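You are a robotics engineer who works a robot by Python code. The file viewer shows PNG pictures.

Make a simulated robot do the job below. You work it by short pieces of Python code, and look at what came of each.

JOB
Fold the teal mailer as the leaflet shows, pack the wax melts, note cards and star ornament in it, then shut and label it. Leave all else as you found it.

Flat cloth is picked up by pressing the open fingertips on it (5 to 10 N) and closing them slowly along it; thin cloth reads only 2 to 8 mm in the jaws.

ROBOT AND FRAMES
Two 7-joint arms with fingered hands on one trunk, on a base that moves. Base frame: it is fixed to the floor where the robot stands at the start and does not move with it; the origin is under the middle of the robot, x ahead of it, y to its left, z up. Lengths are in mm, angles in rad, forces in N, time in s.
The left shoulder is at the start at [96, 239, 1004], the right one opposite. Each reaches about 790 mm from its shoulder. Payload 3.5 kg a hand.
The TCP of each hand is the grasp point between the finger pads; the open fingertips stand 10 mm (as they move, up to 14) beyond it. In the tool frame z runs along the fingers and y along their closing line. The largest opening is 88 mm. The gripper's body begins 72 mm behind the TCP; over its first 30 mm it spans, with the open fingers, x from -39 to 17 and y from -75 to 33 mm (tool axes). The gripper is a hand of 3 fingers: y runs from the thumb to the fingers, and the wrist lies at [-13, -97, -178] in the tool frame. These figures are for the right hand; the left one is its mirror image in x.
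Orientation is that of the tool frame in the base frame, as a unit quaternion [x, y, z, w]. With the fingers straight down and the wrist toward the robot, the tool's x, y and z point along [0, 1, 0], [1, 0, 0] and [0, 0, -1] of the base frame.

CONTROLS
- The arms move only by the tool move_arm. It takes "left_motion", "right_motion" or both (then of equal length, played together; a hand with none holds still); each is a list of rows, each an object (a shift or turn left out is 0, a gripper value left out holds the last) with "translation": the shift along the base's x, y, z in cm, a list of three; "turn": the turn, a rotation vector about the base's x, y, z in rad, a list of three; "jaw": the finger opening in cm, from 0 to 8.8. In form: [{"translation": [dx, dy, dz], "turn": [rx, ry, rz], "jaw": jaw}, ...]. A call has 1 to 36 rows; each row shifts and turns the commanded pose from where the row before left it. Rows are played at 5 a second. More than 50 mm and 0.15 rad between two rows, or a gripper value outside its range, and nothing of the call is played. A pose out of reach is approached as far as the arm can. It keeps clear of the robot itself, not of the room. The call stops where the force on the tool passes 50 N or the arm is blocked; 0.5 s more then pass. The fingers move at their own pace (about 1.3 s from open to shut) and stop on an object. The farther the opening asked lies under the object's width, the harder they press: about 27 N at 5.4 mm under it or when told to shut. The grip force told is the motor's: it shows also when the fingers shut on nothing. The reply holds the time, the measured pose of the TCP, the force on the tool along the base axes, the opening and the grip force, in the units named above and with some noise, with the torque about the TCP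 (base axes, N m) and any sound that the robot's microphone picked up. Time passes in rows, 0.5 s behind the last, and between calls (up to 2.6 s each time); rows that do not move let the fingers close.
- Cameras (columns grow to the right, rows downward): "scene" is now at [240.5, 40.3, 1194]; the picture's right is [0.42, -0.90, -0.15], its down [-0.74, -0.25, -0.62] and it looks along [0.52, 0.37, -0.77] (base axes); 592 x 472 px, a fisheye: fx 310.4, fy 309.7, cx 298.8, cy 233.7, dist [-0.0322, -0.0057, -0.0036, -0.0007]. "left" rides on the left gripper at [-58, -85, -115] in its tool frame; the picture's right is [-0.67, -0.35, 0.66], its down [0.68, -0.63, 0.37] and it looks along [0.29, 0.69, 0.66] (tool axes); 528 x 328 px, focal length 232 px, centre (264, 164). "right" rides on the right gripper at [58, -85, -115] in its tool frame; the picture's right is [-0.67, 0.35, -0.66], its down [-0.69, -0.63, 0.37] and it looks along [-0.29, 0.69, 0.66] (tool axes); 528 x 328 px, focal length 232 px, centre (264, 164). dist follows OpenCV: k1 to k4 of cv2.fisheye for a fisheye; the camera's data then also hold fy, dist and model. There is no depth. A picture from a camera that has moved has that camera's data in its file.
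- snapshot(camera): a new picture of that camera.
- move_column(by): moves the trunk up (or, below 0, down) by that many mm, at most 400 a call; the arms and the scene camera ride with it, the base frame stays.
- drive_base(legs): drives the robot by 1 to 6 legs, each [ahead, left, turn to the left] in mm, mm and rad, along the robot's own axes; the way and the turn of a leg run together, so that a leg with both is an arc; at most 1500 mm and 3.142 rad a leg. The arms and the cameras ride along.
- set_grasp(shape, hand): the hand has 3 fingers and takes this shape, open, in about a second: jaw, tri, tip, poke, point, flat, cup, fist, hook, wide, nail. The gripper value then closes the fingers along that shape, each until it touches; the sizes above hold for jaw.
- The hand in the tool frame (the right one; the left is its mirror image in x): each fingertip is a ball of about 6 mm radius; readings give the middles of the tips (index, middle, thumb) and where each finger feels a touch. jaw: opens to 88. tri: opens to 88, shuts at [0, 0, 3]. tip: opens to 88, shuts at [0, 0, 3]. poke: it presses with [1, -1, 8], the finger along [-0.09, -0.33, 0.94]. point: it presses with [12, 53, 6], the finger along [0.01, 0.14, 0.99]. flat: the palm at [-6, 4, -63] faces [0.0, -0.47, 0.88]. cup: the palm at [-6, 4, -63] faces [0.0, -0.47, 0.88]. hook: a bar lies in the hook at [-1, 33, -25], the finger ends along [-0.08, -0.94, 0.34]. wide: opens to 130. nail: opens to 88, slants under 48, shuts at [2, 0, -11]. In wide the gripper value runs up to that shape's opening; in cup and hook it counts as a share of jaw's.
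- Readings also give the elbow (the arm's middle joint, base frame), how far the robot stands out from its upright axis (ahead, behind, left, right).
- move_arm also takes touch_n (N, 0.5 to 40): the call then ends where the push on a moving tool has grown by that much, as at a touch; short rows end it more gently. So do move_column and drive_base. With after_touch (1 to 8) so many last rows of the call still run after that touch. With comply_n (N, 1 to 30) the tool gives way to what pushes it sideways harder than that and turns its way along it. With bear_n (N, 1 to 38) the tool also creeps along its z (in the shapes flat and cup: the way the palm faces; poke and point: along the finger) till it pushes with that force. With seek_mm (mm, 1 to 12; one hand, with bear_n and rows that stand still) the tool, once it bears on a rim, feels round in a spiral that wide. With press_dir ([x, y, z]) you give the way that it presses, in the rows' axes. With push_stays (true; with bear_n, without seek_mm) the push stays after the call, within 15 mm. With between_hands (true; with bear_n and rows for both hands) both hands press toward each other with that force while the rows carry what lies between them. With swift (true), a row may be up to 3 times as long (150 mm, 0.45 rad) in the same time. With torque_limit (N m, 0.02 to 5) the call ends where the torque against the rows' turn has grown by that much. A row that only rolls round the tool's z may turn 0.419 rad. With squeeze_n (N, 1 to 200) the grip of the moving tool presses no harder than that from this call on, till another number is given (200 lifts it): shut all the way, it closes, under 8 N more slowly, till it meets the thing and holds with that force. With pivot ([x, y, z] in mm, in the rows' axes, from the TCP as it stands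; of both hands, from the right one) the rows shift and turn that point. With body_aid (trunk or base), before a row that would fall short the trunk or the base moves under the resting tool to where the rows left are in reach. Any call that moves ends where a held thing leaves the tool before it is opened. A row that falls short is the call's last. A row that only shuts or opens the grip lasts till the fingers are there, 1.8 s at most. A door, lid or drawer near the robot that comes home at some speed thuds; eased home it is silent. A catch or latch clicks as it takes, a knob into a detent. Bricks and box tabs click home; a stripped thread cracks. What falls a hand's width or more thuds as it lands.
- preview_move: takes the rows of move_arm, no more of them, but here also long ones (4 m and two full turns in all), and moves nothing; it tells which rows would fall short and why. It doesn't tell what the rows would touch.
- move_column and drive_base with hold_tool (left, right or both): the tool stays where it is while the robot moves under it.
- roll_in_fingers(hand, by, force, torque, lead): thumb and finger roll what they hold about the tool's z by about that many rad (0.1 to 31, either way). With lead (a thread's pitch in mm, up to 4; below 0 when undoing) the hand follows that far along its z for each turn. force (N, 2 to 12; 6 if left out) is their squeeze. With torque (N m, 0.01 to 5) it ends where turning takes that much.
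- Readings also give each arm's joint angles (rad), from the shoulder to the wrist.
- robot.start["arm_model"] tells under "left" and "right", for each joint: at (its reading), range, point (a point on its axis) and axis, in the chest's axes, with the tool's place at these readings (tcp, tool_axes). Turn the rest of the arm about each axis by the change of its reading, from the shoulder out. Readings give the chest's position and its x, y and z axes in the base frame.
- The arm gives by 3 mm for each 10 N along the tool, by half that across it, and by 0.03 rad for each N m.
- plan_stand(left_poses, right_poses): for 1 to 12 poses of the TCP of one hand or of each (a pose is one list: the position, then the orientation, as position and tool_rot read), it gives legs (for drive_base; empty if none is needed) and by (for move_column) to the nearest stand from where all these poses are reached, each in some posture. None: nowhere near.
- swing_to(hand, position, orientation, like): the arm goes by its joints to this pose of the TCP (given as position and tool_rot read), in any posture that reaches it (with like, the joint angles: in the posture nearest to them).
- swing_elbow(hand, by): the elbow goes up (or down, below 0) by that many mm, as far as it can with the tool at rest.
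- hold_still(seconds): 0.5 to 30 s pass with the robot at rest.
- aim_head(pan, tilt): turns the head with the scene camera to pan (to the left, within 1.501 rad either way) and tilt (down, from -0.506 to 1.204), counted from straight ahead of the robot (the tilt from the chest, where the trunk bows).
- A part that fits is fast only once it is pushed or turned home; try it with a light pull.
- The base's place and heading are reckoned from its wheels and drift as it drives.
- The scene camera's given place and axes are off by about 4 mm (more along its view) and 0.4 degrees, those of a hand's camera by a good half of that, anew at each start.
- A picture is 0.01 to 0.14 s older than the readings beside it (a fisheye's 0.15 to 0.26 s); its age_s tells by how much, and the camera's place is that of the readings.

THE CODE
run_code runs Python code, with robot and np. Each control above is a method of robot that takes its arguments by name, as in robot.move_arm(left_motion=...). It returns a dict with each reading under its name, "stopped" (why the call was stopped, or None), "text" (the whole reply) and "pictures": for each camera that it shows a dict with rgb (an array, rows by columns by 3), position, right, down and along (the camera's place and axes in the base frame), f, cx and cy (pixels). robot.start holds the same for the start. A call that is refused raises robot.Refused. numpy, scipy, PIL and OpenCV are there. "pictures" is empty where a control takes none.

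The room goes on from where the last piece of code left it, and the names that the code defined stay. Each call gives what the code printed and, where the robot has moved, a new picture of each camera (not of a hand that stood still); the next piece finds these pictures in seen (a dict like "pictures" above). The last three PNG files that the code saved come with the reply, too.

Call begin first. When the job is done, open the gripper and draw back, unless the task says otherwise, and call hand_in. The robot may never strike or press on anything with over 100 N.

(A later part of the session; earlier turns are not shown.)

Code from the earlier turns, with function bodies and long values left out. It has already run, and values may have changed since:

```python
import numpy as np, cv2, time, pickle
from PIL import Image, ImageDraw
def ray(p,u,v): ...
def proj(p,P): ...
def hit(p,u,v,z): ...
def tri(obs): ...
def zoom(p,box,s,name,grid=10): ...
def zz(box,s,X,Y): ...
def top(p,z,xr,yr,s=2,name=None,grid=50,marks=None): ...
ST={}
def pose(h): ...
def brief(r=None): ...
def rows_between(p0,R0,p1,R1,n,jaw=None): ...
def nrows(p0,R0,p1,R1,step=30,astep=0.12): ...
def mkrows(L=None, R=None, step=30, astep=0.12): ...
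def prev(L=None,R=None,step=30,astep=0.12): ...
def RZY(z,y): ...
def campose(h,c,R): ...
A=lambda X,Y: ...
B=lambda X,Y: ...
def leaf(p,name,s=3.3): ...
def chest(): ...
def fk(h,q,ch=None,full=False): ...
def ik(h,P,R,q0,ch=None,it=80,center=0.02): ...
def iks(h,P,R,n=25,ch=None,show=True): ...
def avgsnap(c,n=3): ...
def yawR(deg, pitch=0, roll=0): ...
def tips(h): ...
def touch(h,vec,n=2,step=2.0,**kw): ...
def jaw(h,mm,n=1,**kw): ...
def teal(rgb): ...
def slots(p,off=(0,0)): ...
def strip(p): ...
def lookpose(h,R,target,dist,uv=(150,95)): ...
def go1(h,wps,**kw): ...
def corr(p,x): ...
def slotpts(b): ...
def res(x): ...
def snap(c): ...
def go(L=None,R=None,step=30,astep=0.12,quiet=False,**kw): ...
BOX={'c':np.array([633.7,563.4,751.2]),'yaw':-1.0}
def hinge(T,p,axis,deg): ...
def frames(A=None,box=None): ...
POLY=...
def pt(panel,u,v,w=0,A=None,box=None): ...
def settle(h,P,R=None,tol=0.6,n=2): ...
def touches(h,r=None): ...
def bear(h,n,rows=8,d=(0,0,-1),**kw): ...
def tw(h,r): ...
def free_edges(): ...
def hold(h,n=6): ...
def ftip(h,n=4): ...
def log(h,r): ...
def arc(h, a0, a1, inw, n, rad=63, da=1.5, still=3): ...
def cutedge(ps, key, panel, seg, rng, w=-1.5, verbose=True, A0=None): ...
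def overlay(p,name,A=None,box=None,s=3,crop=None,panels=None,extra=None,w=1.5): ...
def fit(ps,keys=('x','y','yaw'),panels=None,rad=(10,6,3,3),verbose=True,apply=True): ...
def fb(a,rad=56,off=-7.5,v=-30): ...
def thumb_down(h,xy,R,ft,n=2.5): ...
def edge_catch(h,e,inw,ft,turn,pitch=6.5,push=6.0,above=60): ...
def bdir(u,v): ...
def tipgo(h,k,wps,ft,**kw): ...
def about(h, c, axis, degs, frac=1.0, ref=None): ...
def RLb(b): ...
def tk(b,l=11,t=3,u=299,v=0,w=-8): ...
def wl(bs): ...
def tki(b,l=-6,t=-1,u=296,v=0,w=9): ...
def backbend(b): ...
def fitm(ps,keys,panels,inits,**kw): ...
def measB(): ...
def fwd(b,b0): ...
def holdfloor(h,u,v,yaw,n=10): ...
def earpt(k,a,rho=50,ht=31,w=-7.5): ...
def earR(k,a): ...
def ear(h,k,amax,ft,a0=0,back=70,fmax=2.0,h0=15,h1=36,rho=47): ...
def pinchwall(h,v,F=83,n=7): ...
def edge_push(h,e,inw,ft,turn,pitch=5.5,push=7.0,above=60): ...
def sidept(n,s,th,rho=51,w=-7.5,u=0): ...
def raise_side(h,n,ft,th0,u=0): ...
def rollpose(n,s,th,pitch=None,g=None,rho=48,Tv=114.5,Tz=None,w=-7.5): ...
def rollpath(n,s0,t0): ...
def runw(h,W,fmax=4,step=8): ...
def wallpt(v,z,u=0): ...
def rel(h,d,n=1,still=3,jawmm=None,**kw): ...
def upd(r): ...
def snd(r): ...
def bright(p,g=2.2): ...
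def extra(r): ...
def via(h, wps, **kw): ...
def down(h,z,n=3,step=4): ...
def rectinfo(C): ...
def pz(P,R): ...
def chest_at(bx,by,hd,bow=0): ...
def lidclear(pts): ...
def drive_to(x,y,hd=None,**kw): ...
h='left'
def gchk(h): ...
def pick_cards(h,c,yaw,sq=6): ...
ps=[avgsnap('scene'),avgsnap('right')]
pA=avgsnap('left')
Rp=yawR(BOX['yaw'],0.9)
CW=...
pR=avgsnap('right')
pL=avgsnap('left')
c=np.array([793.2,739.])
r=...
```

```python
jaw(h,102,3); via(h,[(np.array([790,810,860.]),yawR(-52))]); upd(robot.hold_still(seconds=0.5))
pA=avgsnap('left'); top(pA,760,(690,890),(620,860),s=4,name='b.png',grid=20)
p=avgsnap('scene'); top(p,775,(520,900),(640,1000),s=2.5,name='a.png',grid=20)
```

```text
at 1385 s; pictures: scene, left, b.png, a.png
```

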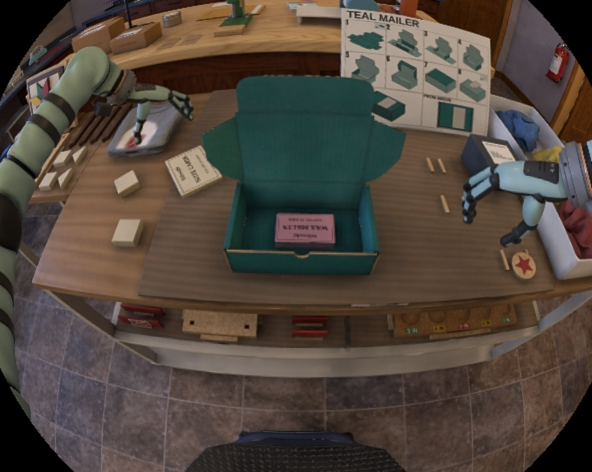

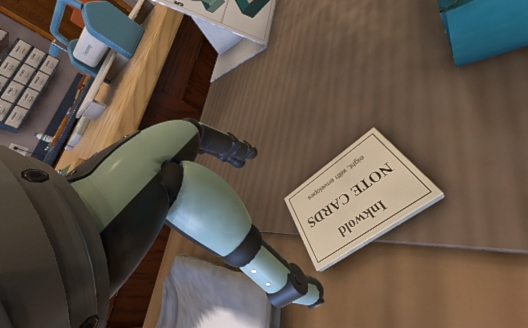

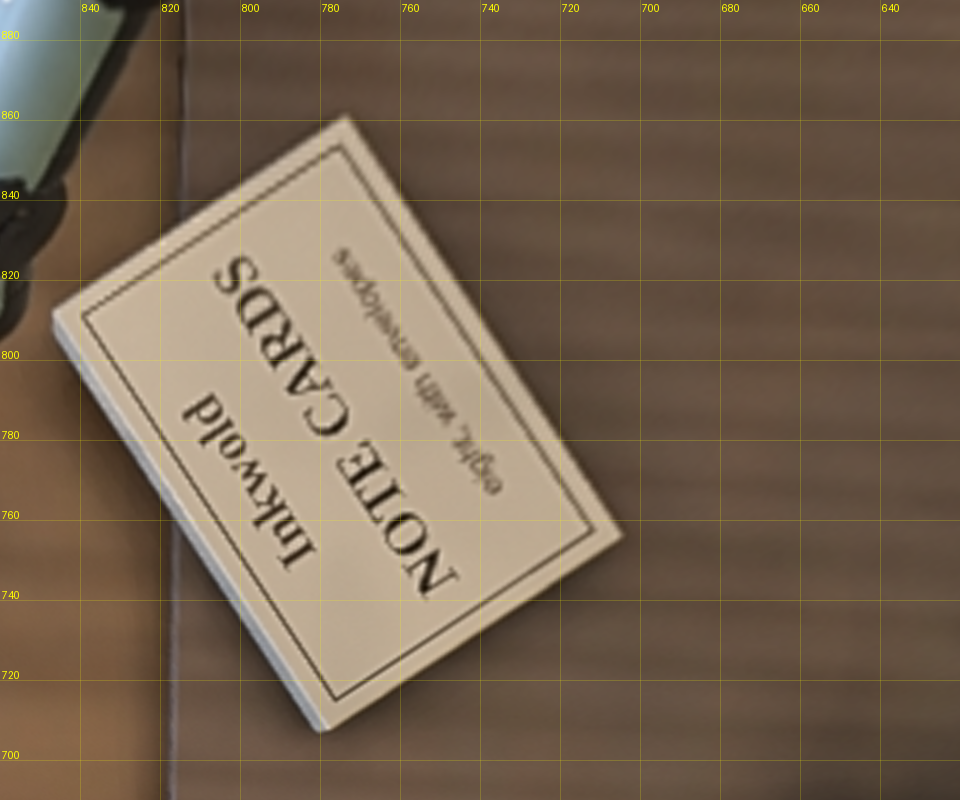

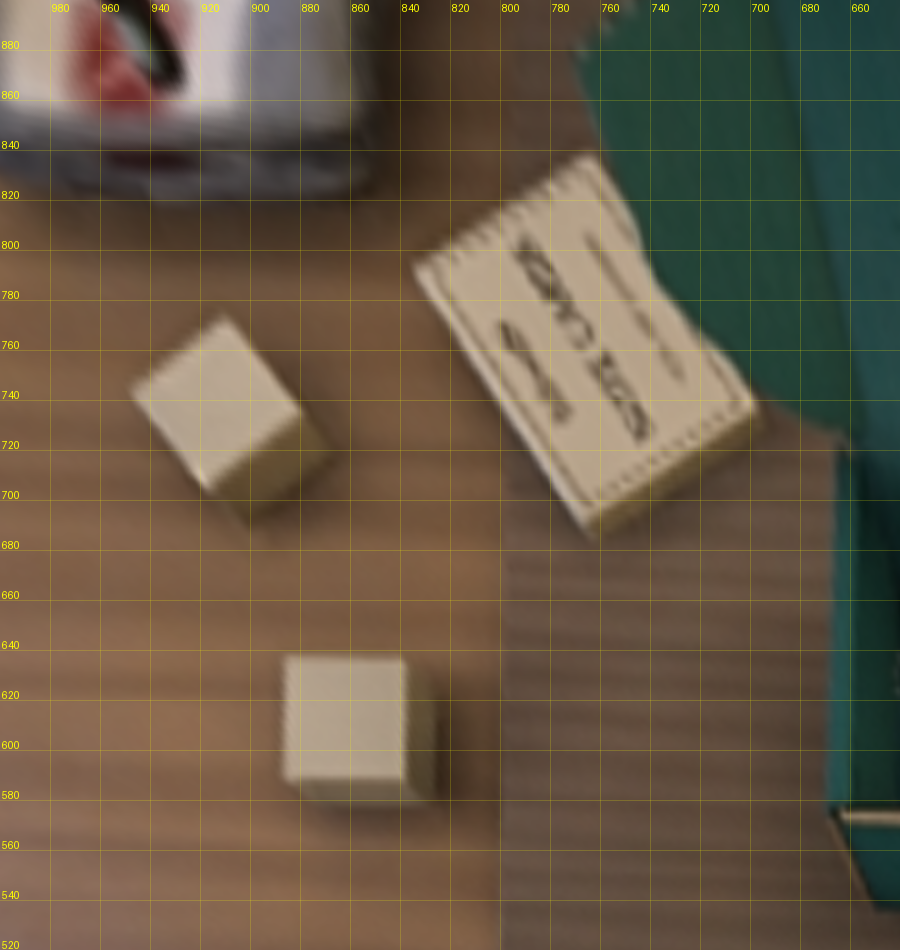

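```python
def pick_cards(h,c,yaw,sq=8):
    Rg=yawR(yaw,0.9); g=np.array([c[0],c[1],775.]); jaw(h,101,3)
    r=via(h,[(g+[0,0,25],Rg),(g,Rg)],step=20); assert not r['bad']; settle(h,g,Rg,n=2); assert ST[h+'_finger_gap']>94
    r=down(h,750,n=2,step=1.5); r=bear(h,2,5); print('down',pose(h)[0],r[h+'_mean force'],tw(h,r),tips(h).round(1).tolist())
    assert pose(h)[0][2]<757.5
    r=bear(h,1.5,[{'jaw':7.8}]+[{}]*14,squeeze_n=sq); print('shut',pose(h)[0],r[h+'_finger_gap'],r[h+'_gripper_force'],r[h+'_mean force'],r.get(h+'_touch'))
    r=rel(h,[0,0,3],n=2,still=1); r=jaw(h,70,1,squeeze_n=sq); print('again',r.get(h+'_touch'))
    r=rel(h,[0,0,9],n=3,still=3); t=r.get(h+'_touch'); print(t,r[h+'_fingertips'])
    return t is not None and not r['stopped'] and all(x is not None for x in tw(h,r)) and r[h+'_mean force'][2]<-0.35
c=np.array([784.5,775.6]); ok=pick_cards(h,c,-56.5); print(ok)
pA=avgsnap('left',2); zoom(pA,(180,90,420,328),3.5,'a.png')
```

```text
down [784.5 775.3 752.8] [-0.3, 0.33, 2.22] [None, [824.3, 730.1, 747.9], None] [[810.8, 725.6, 756.0], [823.7, 732.7, 753.9], [752.6, 823.0, 755.0]]
shut [784.  775.2 757.8] 82.2 7.8 [-0.25, -0.06, 2.54] [[-4.4, 44.1, -1.4], [8.4, 45.4, 4.5], [0.5, -45.3, -2.3]]
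[783.8 776.4 760.8] gap 82.2 gf 8.4 F None oF None []
again [[-4.2, 43.7, -0.5], [9.1, 43.9, 3.5], [0.1, -44.7, -0.9]]
[783.9 776.3 769.2] gap 83.6 gf 8.3 F [-0.21, 0.06, -0.56] oF [-0.11, 0.32, -0.13] []
[[-6.8, 44.0, 0.2], [8.9, 43.9, 3.3], [-0.2, -45.6, -0.6]] [[-5.3, 49.3, 3.0], [9.3, 49.2, 2.9], [-0.4, -50.5, 0.9]]
True
at 1401 s; pictures: scene, left, a.png
```

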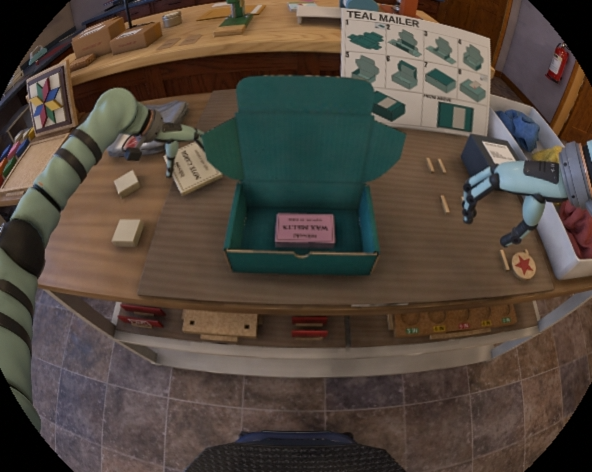

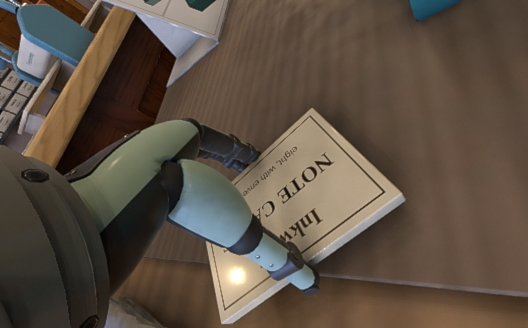

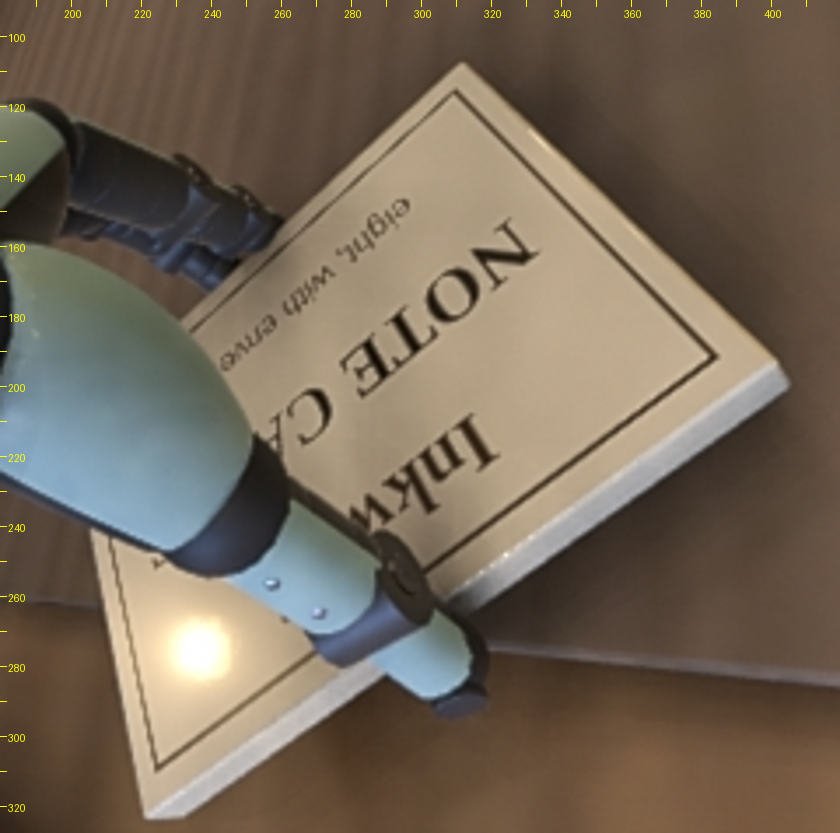

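```python
def all3(h,r): 
    t=tw(h,r); return t is not None and all(x is not None for x in t)
t0=ST['t']; Rq=yawR(-54,0.9)
r=go1(h,[(np.array([770,760,780.]),Rq),(np.array([590,757,783.]),yawR(-50,0.9))],step=15,astep=0.06,quiet=True); print(pose(h)[0],r.get('left_touch'),ST['left_elbow'],ST['left_joint angles'])
if not r['bad'] and all3(h,r):
    W=[(np.array([578,752,832.]),yawR(-42,0.9)),(np.array([572,735,833.]),yawR(-36,0.9)),(np.array([580,640,833.]),yawR(-14,0.9)),(wallpt(20,833,u=-5),yawR(-3,0.9)),(wallpt(0,832,u=4.5),Rp),(wallpt(0,832,u=4.5),Rp)]
    r=go1(h,W,step=15,astep=0.06,quiet=True); print(pose(h)[0],r.get('left_touch'))
    if not r['bad']:
        r=go1(h,[(wallpt(0,790,u=4.5),Rp)],step=10,quiet=True); print(pose(h)[0],r[h+'_wrist_force'],r.get('left_touch'))
        r=down(h,770,n=1.5,step=3); print(pose(h)[0],r['stopped'],ST['t']-t0)
        if pose(h)[0][2]<783:
            r=jaw(h,92,3); gchk(h)
```

```text
[589.2 755.4 783.4] [[-5.8, 44.0, 0.3], [9.3, 43.1, 3.4], [0.0, -44.6, -1.9]] [343.6, 1058.7, 965.0] [1.108, 1.4, -0.75, 2.098, 1.717, -1.066, 0.375]
[618.6 547.7 831. ] [[-4.8, 43.8, 0.6], [9.1, 44.2, 3.2], [0.7, -44.5, -1.2]]
[619.3 545.4 790.7] [-0.2, -0.3, -1.4] [[-3.7, 45.1, -0.3], [8.8, 45.5, 2.9], [1.2, -44.1, -0.4]]
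[618.7 546.3 779.2] stopped in row 6 (left hand): the force on the tool changed by as much as was asked; the commanded pose now lies on the row's line, as far along as the tool got 11.5
[618.7 545.8 779.2] gap 93.1 gf 0.0 F [-0.54, 0.79, 0.18] [None, [9.1, 65.4, -11.6], None] elb [489.9, 848.4, 958.1] [ 1.69  0.64 -1.25  1.89  1.4  -1.92  2.18]
at 1415 s; pictures: scene, left
```

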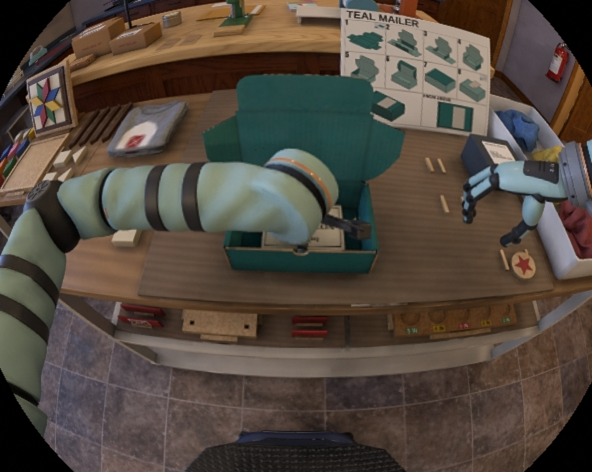

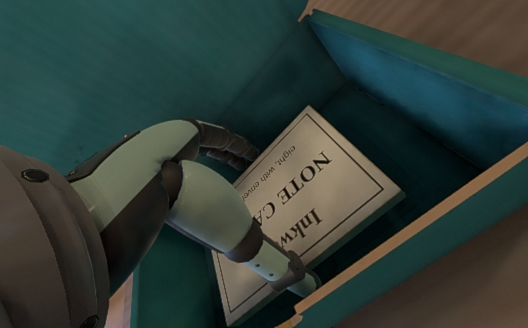

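```python
r=rel(h,[-2,0,6],n=2,still=1); r=rel(h,[-2,0,65],n=8,still=2)
via(h,[(np.array([570,660,880.]),yawR(-20)),(np.array([580,780,900.]),yawR(-45))]); upd(robot.set_grasp(shape='jaw',hand='left')); jaw('left',40,2,squeeze_n=200)
p=avgsnap('scene'); overlay(p,'a.png',crop=(190,80,480,330),s=4)
h='right'; jaw(h,80,2)
print(ST['right_joint angles'],ST['right_elbow'])
r=prev(R=[(np.array([540,160,900.]),yawR(30))])
top(p,757,(480,640),(40,240),s=5,name='b.png',grid=20)
```

```text
[618.2 545.4 784.8] gap 91.7 gf 0.1 F None oF None []
[615.  546.  851.3] gap 90.7 gf 0.1 F [0.09, 0.15, 0.09] oF [-0.22, 0.37, 0.22] []
[1.005, 1.763, -0.229, 2.304, 2.26, -1.262, 0.475] [266.6, 31.1, 1058.4]
every row is in reach
right fingertips at the last pose, as now bent (base frame): [[578.0, 186.0, 896.0], [584.0, 174.0, 895.0], [500.0, 136.0, 897.0]]
at 1425 s; pictures: scene, right, left, a.png, b.png
```

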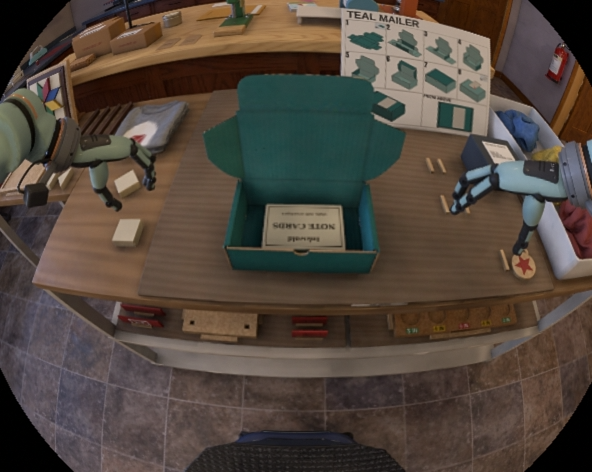

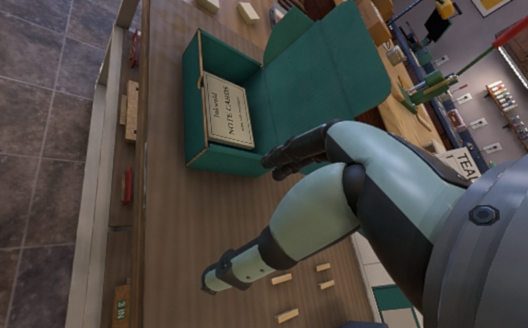

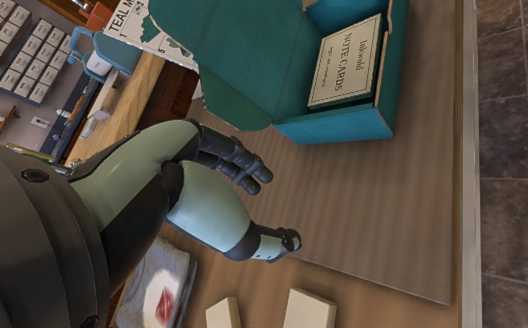

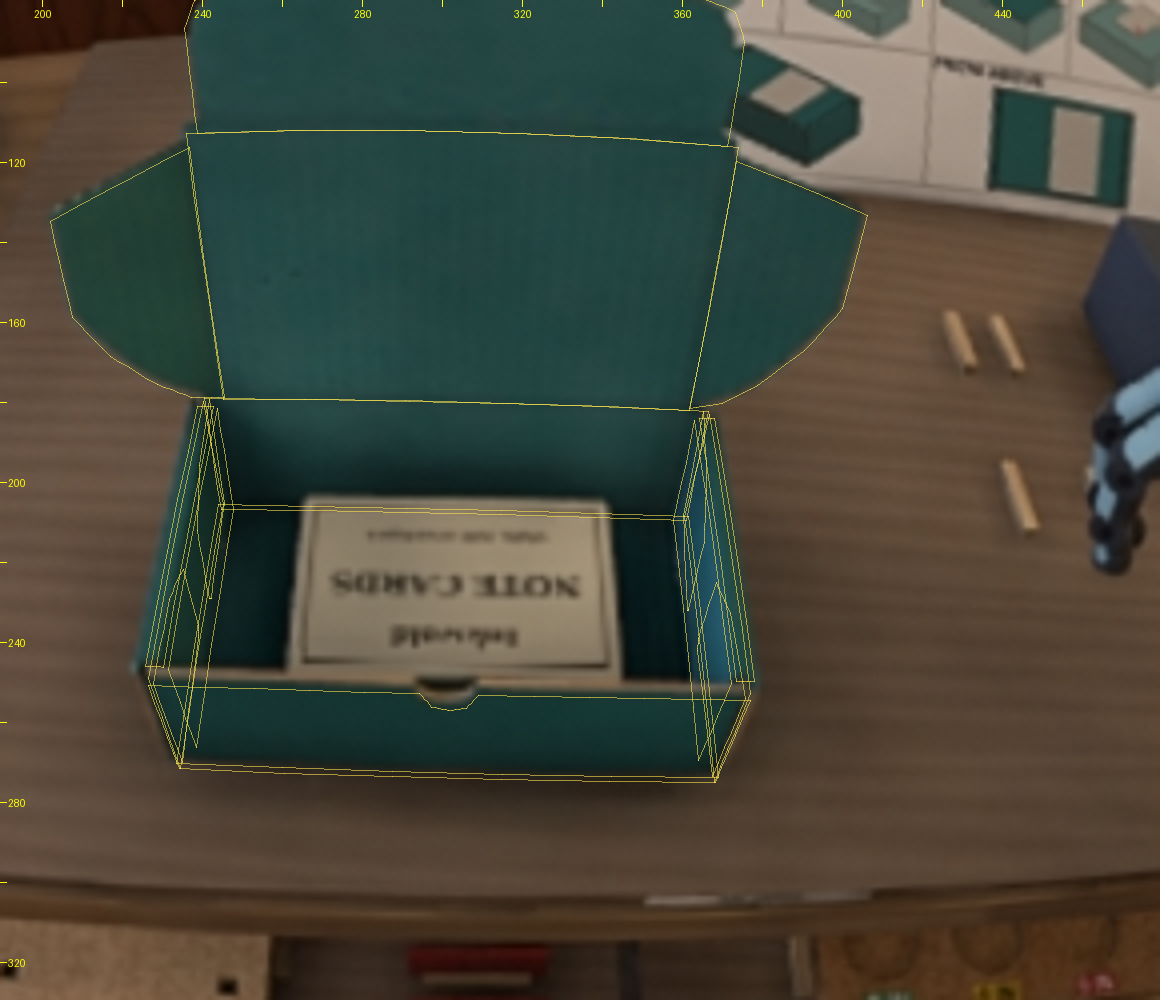

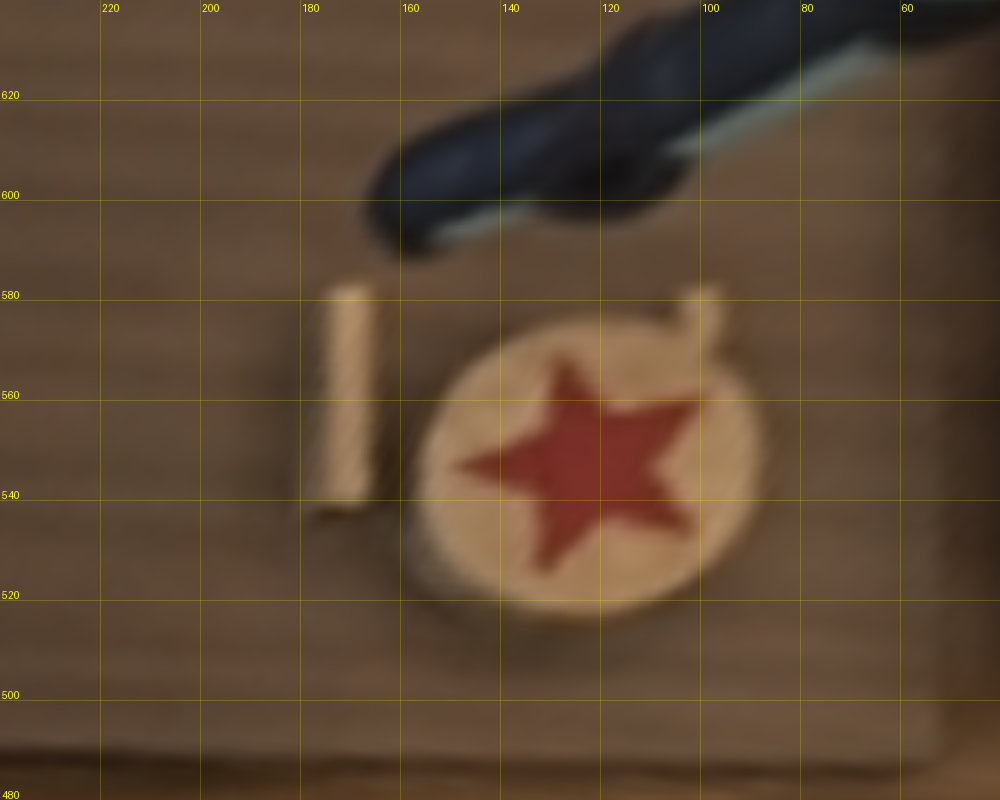

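```python
upd(robot.swing_elbow(hand='right',by=-70)); print(ST['right_joint angles'],ST['right_elbow'])
via(h,[(np.array([550,220,880.]),yawR(15)),(np.array([525,135,840.]),yawR(0))]); upd(robot.hold_still(seconds=0.5)); pA=avgsnap('right'); print(ST['right_joint angles'],ST['right_elbow'])
via(h,[(np.array([545,125,800.]),yawR(0))]); upd(robot.hold_still(seconds=0.5)); pB=avgsnap('right'); print(ST['right_joint angles'],ST['right_elbow'])
top(pA,757,(490,610),(60,200),s=6,name='a.png',grid=10); top(pB,757,(490,610),(60,200),s=6,name='b.png',grid=10)
```

```text
[0.901, 1.501, 0.003, 2.299, 2.246, -1.592, 0.672] [299.8, 38.8, 989.5]
[0.063, 1.26, 0.625, 2.196, 1.73, -1.7, 0.958] [180.0, 29.1, 901.2]
[0.129, 1.204, 0.475, 2.117, 1.588, -1.614, 0.869] [187.6, 30.0, 881.5]
at 1431 s; pictures: scene, right, a.png, b.png
```

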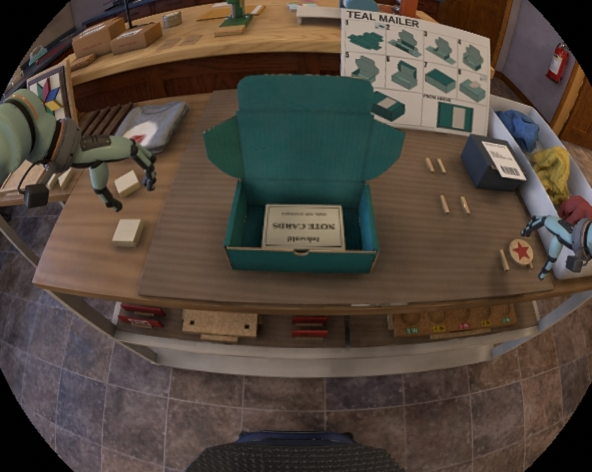

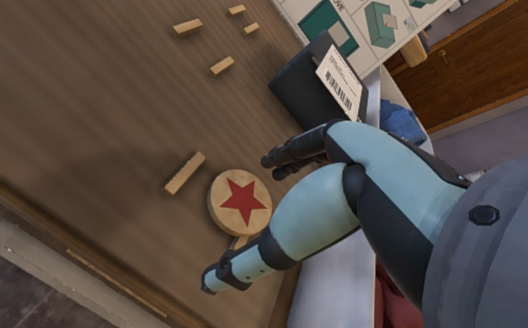

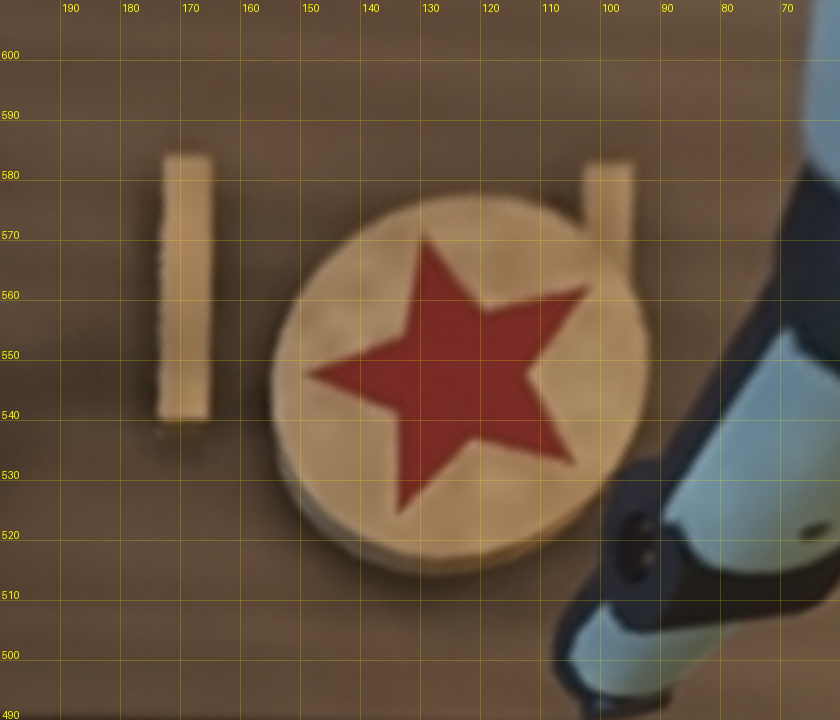

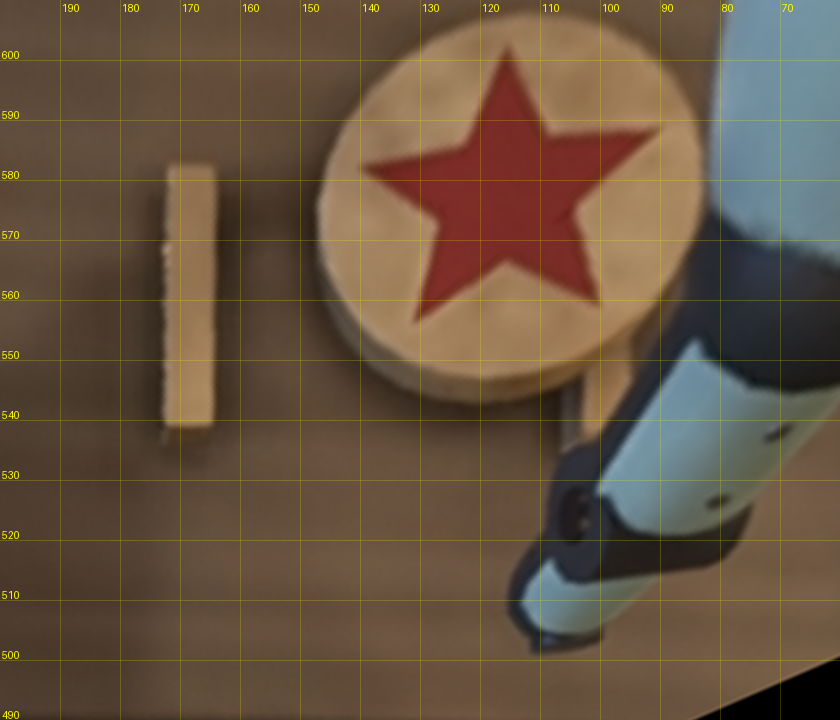

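```python
def starpos(p,z=761,xr=(490,660),yr=(50,200)):
    im=np.array(top(p,z,xr,yr,s=3,grid=0)).astype(float)
    m=(im[...,0]>1.9*im[...,1])&(im[...,0]>70)
    n,lab,st,cen=cv2.connectedComponentsWithStats(m.astype(np.uint8)); k=1+np.argmax(st[1:,4])
    return np.array([xr[1]-cen[k][1]/3,yr[1]-cen[k][0]/3]).round(1),st[k,4]
print(starpos(pA),starpos(pB),pose(h)[0])
for i in range(5):
    r=upd(robot.hold_still(seconds=1.5)); p=snap('right'); print(r['t'],starpos(p),r['right_mean force'],r.get('right_touch'))
zoom(p,(130,110,330,310),5,'a.png'); Image.fromarray(pA['rgb']).resize((1056,656)).save('b.png')
```

```text
(array([545.4, 125.2]), np.int32(6569)) (array([574.7, 117.2]), np.int32(6702)) [546.3 125.2 801.4]
1432.6 (array([574.7, 117.2]), np.int32(6701)) [-0.14, -0.11, 0.12] None
1434.1 (array([574.7, 117.2]), np.int32(6710)) [0.04, -0.09, 0.11] None
1435.6 (array([574.7, 117.3]), np.int32(6698)) [0.18, 0.12, -0.13] None
1437.1 (array([574.7, 117.2]), np.int32(6716)) [0.05, -0.01, 0.27] None
1438.6 (array([574.7, 117.2]), np.int32(6723)) [-0.09, -0.13, 0.31] None
at 1439 s; pictures: scene, a.png, b.png
```

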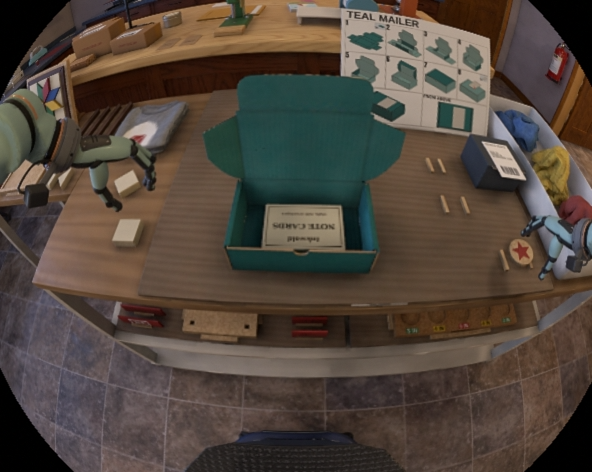

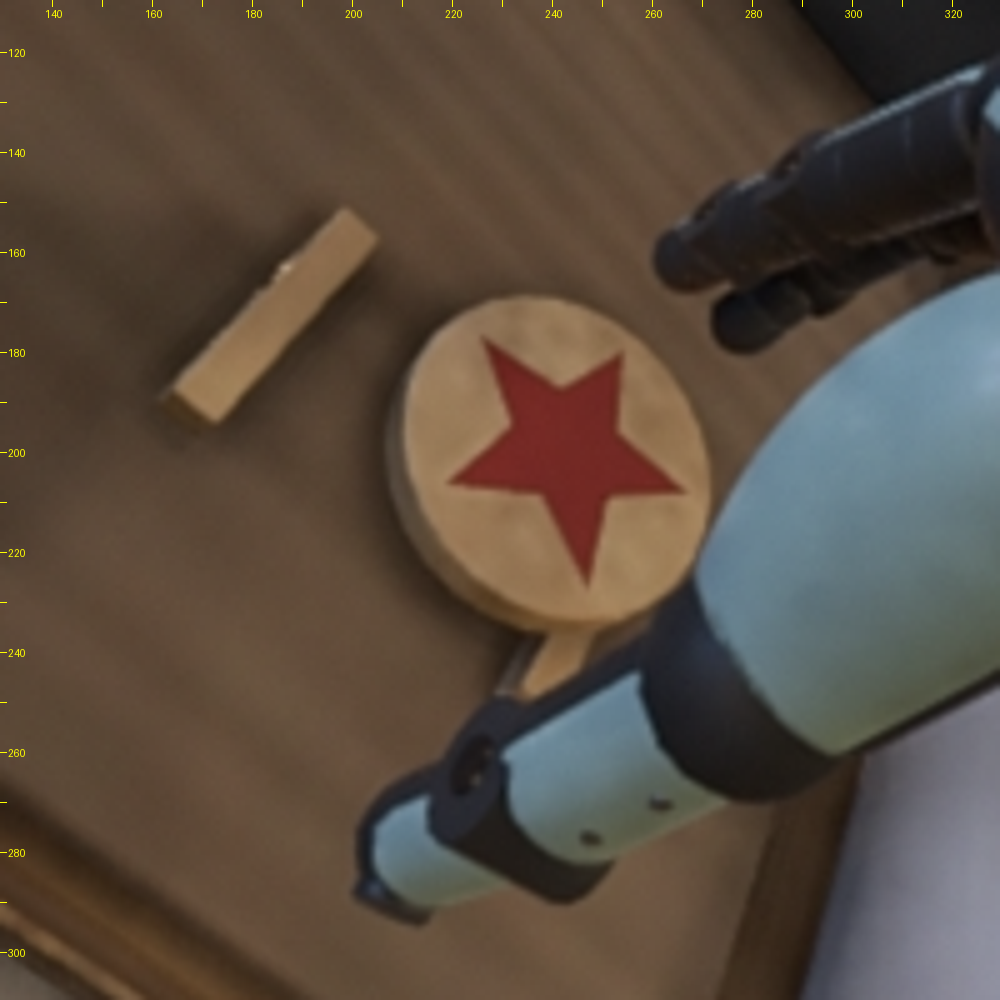

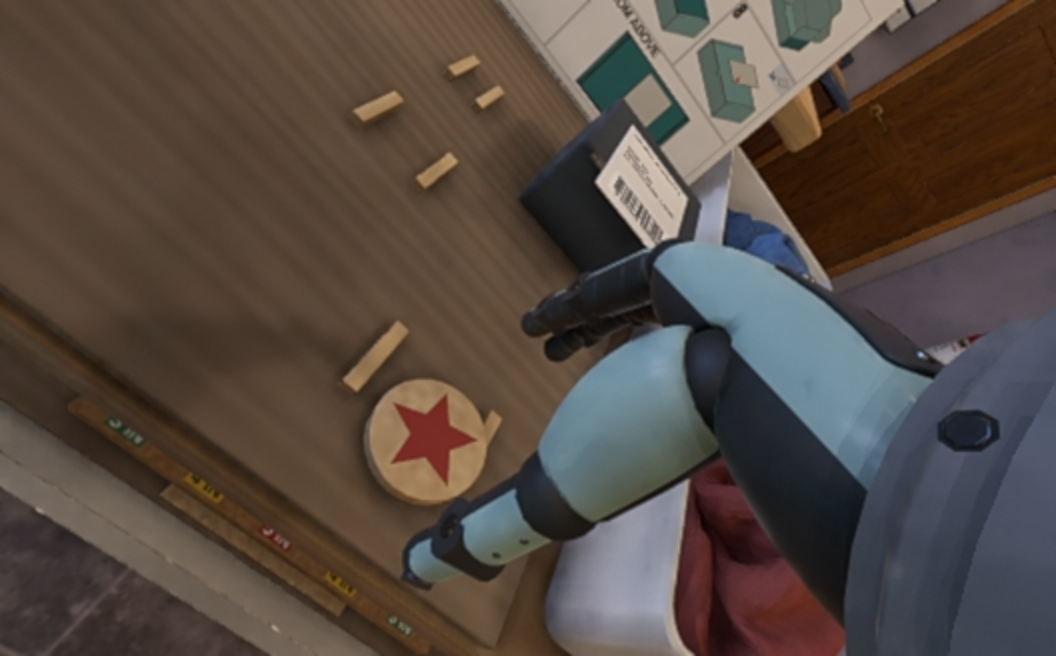

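```python
Rg=yawR(0,0,-10); g=np.array([574.5,119,760.5]); up=-Rg.apply([0,0,1])
via(h,[(g+up*30,Rg)]); settle(h,g+up*30,Rg,n=2); p=avgsnap('right',2); sp=starpos(p,762)[0]; print(sp,ST['right_finger_gap'],ST['right_elbow'])
top(p,762,(510,630),(60,200),s=6,name='a.png',grid=10)
if np.linalg.norm(sp-[574.5,117.3])<4:
    r=upd(robot.move_arm(right_motion=[{'translation':(-up*0.3).tolist()}]*10,touch_n=2)); print(pose(h)[0],r['stopped'],tips(h).round(1).tolist())
    p=avgsnap('right',2); sp=starpos(p,762)[0]; print(sp)
    if not r['stopped']:
        r=jaw(h,45,3,squeeze_n=7); r=upd(robot.hold_still(seconds=1.5)); print(pose(h)[0],r[h+'_finger_gap'],r[h+'_gripper_force'],r[h+'_mean force'],r.get('right_touch'))
        r=rel(h,[0,2,15],n=4,still=3); print(r.get('right_touch'))
```

```text
[574.7 117. ] 79.0 [220.8, 33.6, 887.0]
[576.4 120.4 759.4] None [[622.4, 124.2, 756.0], [621.6, 110.6, 756.1], [530.0, 120.0, 757.4]]
[574.8 120.7]
[575.5 119.2 760.1] 55.8 6.3 [0.56, 0.0, 1.41] [[5.7, 32.4, 5.6], [-8.5, 29.2, 4.0], [-0.2, -28.1, 3.3]]
[575.3 122.1 774.7] gap 55.8 gf 7.1 F [0.03, -0.18, -0.1] oF [-0.02, 0.01, 0.22] []
[[4.2, 28.9, 4.8], [-9.0, 28.5, 3.9], [-0.1, -27.7, 3.0]]
at 1448 s; pictures: scene, right, a.png
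```

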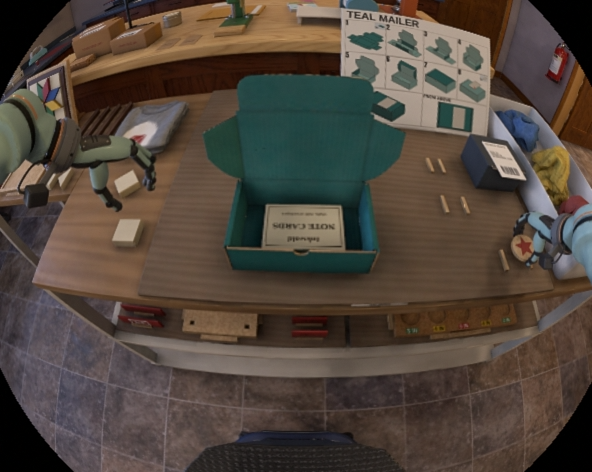

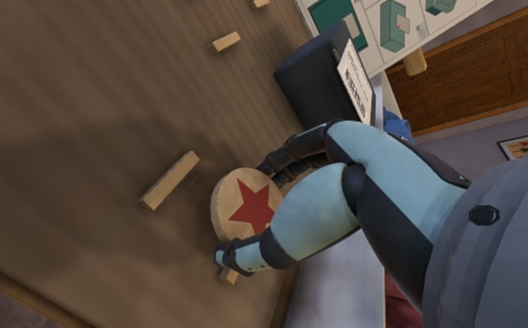

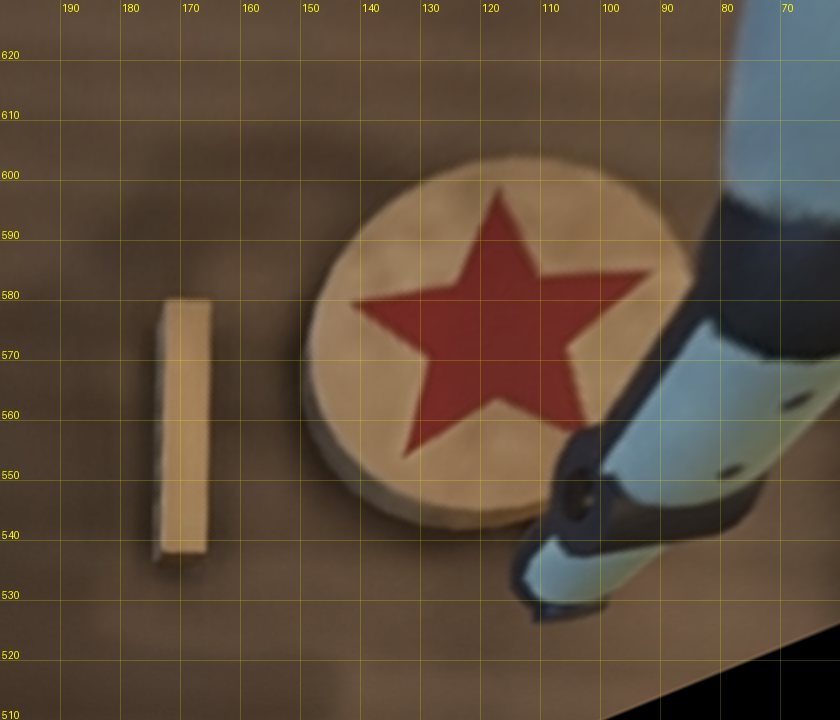

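```python
Rp=yawR(BOX['yaw']+75)
W=[(np.array([575,150,800.]),yawR(0,0,-3)),(np.array([585,330,835.]),yawR(45)),(np.array([590,400,845.]),yawR(60)),(wallpt(0,845,u=7),Rp),(wallpt(0,845,u=7),Rp),(wallpt(0,803,u=7),Rp)]
r=prev(R=W); assert 'every row' in r['text']
r=go1(h,W,step=18,astep=0.08,quiet=True); gchk(h)
if not r['bad']:
    r=down(h,780,n=1.5,step=2); print(pose(h)[0],r['stopped'])
    if pose(h)[0][2]<791:
        r=jaw(h,70,3); gchk(h); rel(h,[0,0,75],n=6,still=2)
```

```text
every row is in reach
right fingertips at the last pose, as now bent (base frame): [[625.0, 580.0, 799.0], [639.0, 576.0, 799.0], [611.0, 515.0, 800.0]]
[619.9 547.4 803.9] gap 55.2 gf 6.8 F [-0.04, 0.55, -0.36] [[3.7, 29.4, 4.6], [-7.6, 29.6, 4.2], [-0.6, -27.5, 3.4]] elb [450.8, 238.1, 858.5] [ 1.29  0.58 -0.56  1.73  1.75 -1.75  0.35]
[620.2 547.  790.5] stopped in row 9 (right hand): the force on the tool changed by as much as was asked; the commanded pose now lies on the row's line, as far along as the tool got
[620.2 547.  790.5] gap 72.2 gf 0.0 F [-0.03, -0.41, 0.03] None elb [450.4, 240.8, 849.2] [ 1.26  0.57 -0.57  1.72  1.72 -1.73  0.32]
[620.2 546.6 866. ] gap 72.2 gf 0.1 F [-0.08, 0.11, 0.29] oF [-0.29, -0.09, -0.13] []
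at 1462 s; pictures: scene, right
```

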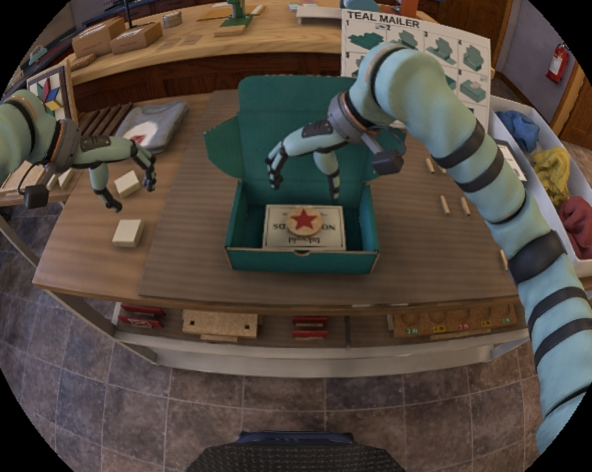

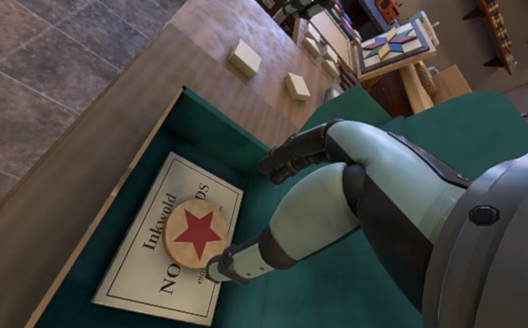

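```python
print(POLY['dL'],POLY['tuck'],POLY['lid'])
via('right',[(np.array([585,400,880.]),yawR(88))]); jaw('right',32,3)
upd(robot.set_grasp(shape='point',hand='left')); ftL=ftip('left',3); print(ftL)
ps=[avgsnap('scene'),avgsnap('right'),avgsnap('left')]
fit(ps,('x','y','yaw'),panels=['F','sL','sR']); fit(ps,('B','lid','dL','dR'),panels=['tuck','dR','dL'])
overlay(ps[0],'a.png',crop=(190,60,430,290),s=4); overlay(ps[1],'b.png',s=2); overlay(ps[2],'c.png',s=2)
def flappt(n,d,rho=43,ul=178,w=-7.5,A=None):
    sg=1 if n=='L' else -1
    return pt('d'+n,ul,sg*(96.5+rho),w,A={**(A or {}),'d'+n:d})
def flapR(n,d):
    sg=1 if n=='L' else -1
    return yawR(BOX['yaw']-sg*np.interp(d,[0,40,140],[100,92,68]),35)
W=[(flappt('L',d)-flapR('L',d).apply(ftL[0]),flapR('L',d)) for d in (10,45,90,140)]
print([w[0].round() for w in W]); prev(L=W);
```

```text
[(130, 96.5), (134, 110), (145, 123), (165, 139), (188, 150), (233, 150), (251, 96.5)] [(257, -92.5), (299, -92.5), (310, -88), (314, -77), (314, 77), (310, 88), (299, 92.5), (257, 92.5)] [(129, -96.5), (257, -96.5), (257, 96.5), (129, 96.5)]
[[-12.2   53.2    0.3 ]
 [  7.8   -5.6  -47.8 ]
 [-15.23  25.83 -22.5 ]]
fit {'x': 617.3, 'y': 547.8, 'yaw': -1.6} n [135, 48, 98] med 0.68
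fit {'B': 81.9, 'lid': 5.8, 'dL': 19.3, 'dR': 1.4} n [77, 58, 22] med 0.29
[array([717., 727., 832.]), array([687., 722., 833.]), array([660., 696., 833.]), array([659., 660., 833.])]
every row is in reach
left fingertips at the last pose, as now bent (base frame): [[663.0, 615.0, 865.0], [655.0, 693.0, 870.0], [648.0, 647.0, 867.0]]
at 1469 s; pictures: scene, right, left, a.png, b.png, c.png
```

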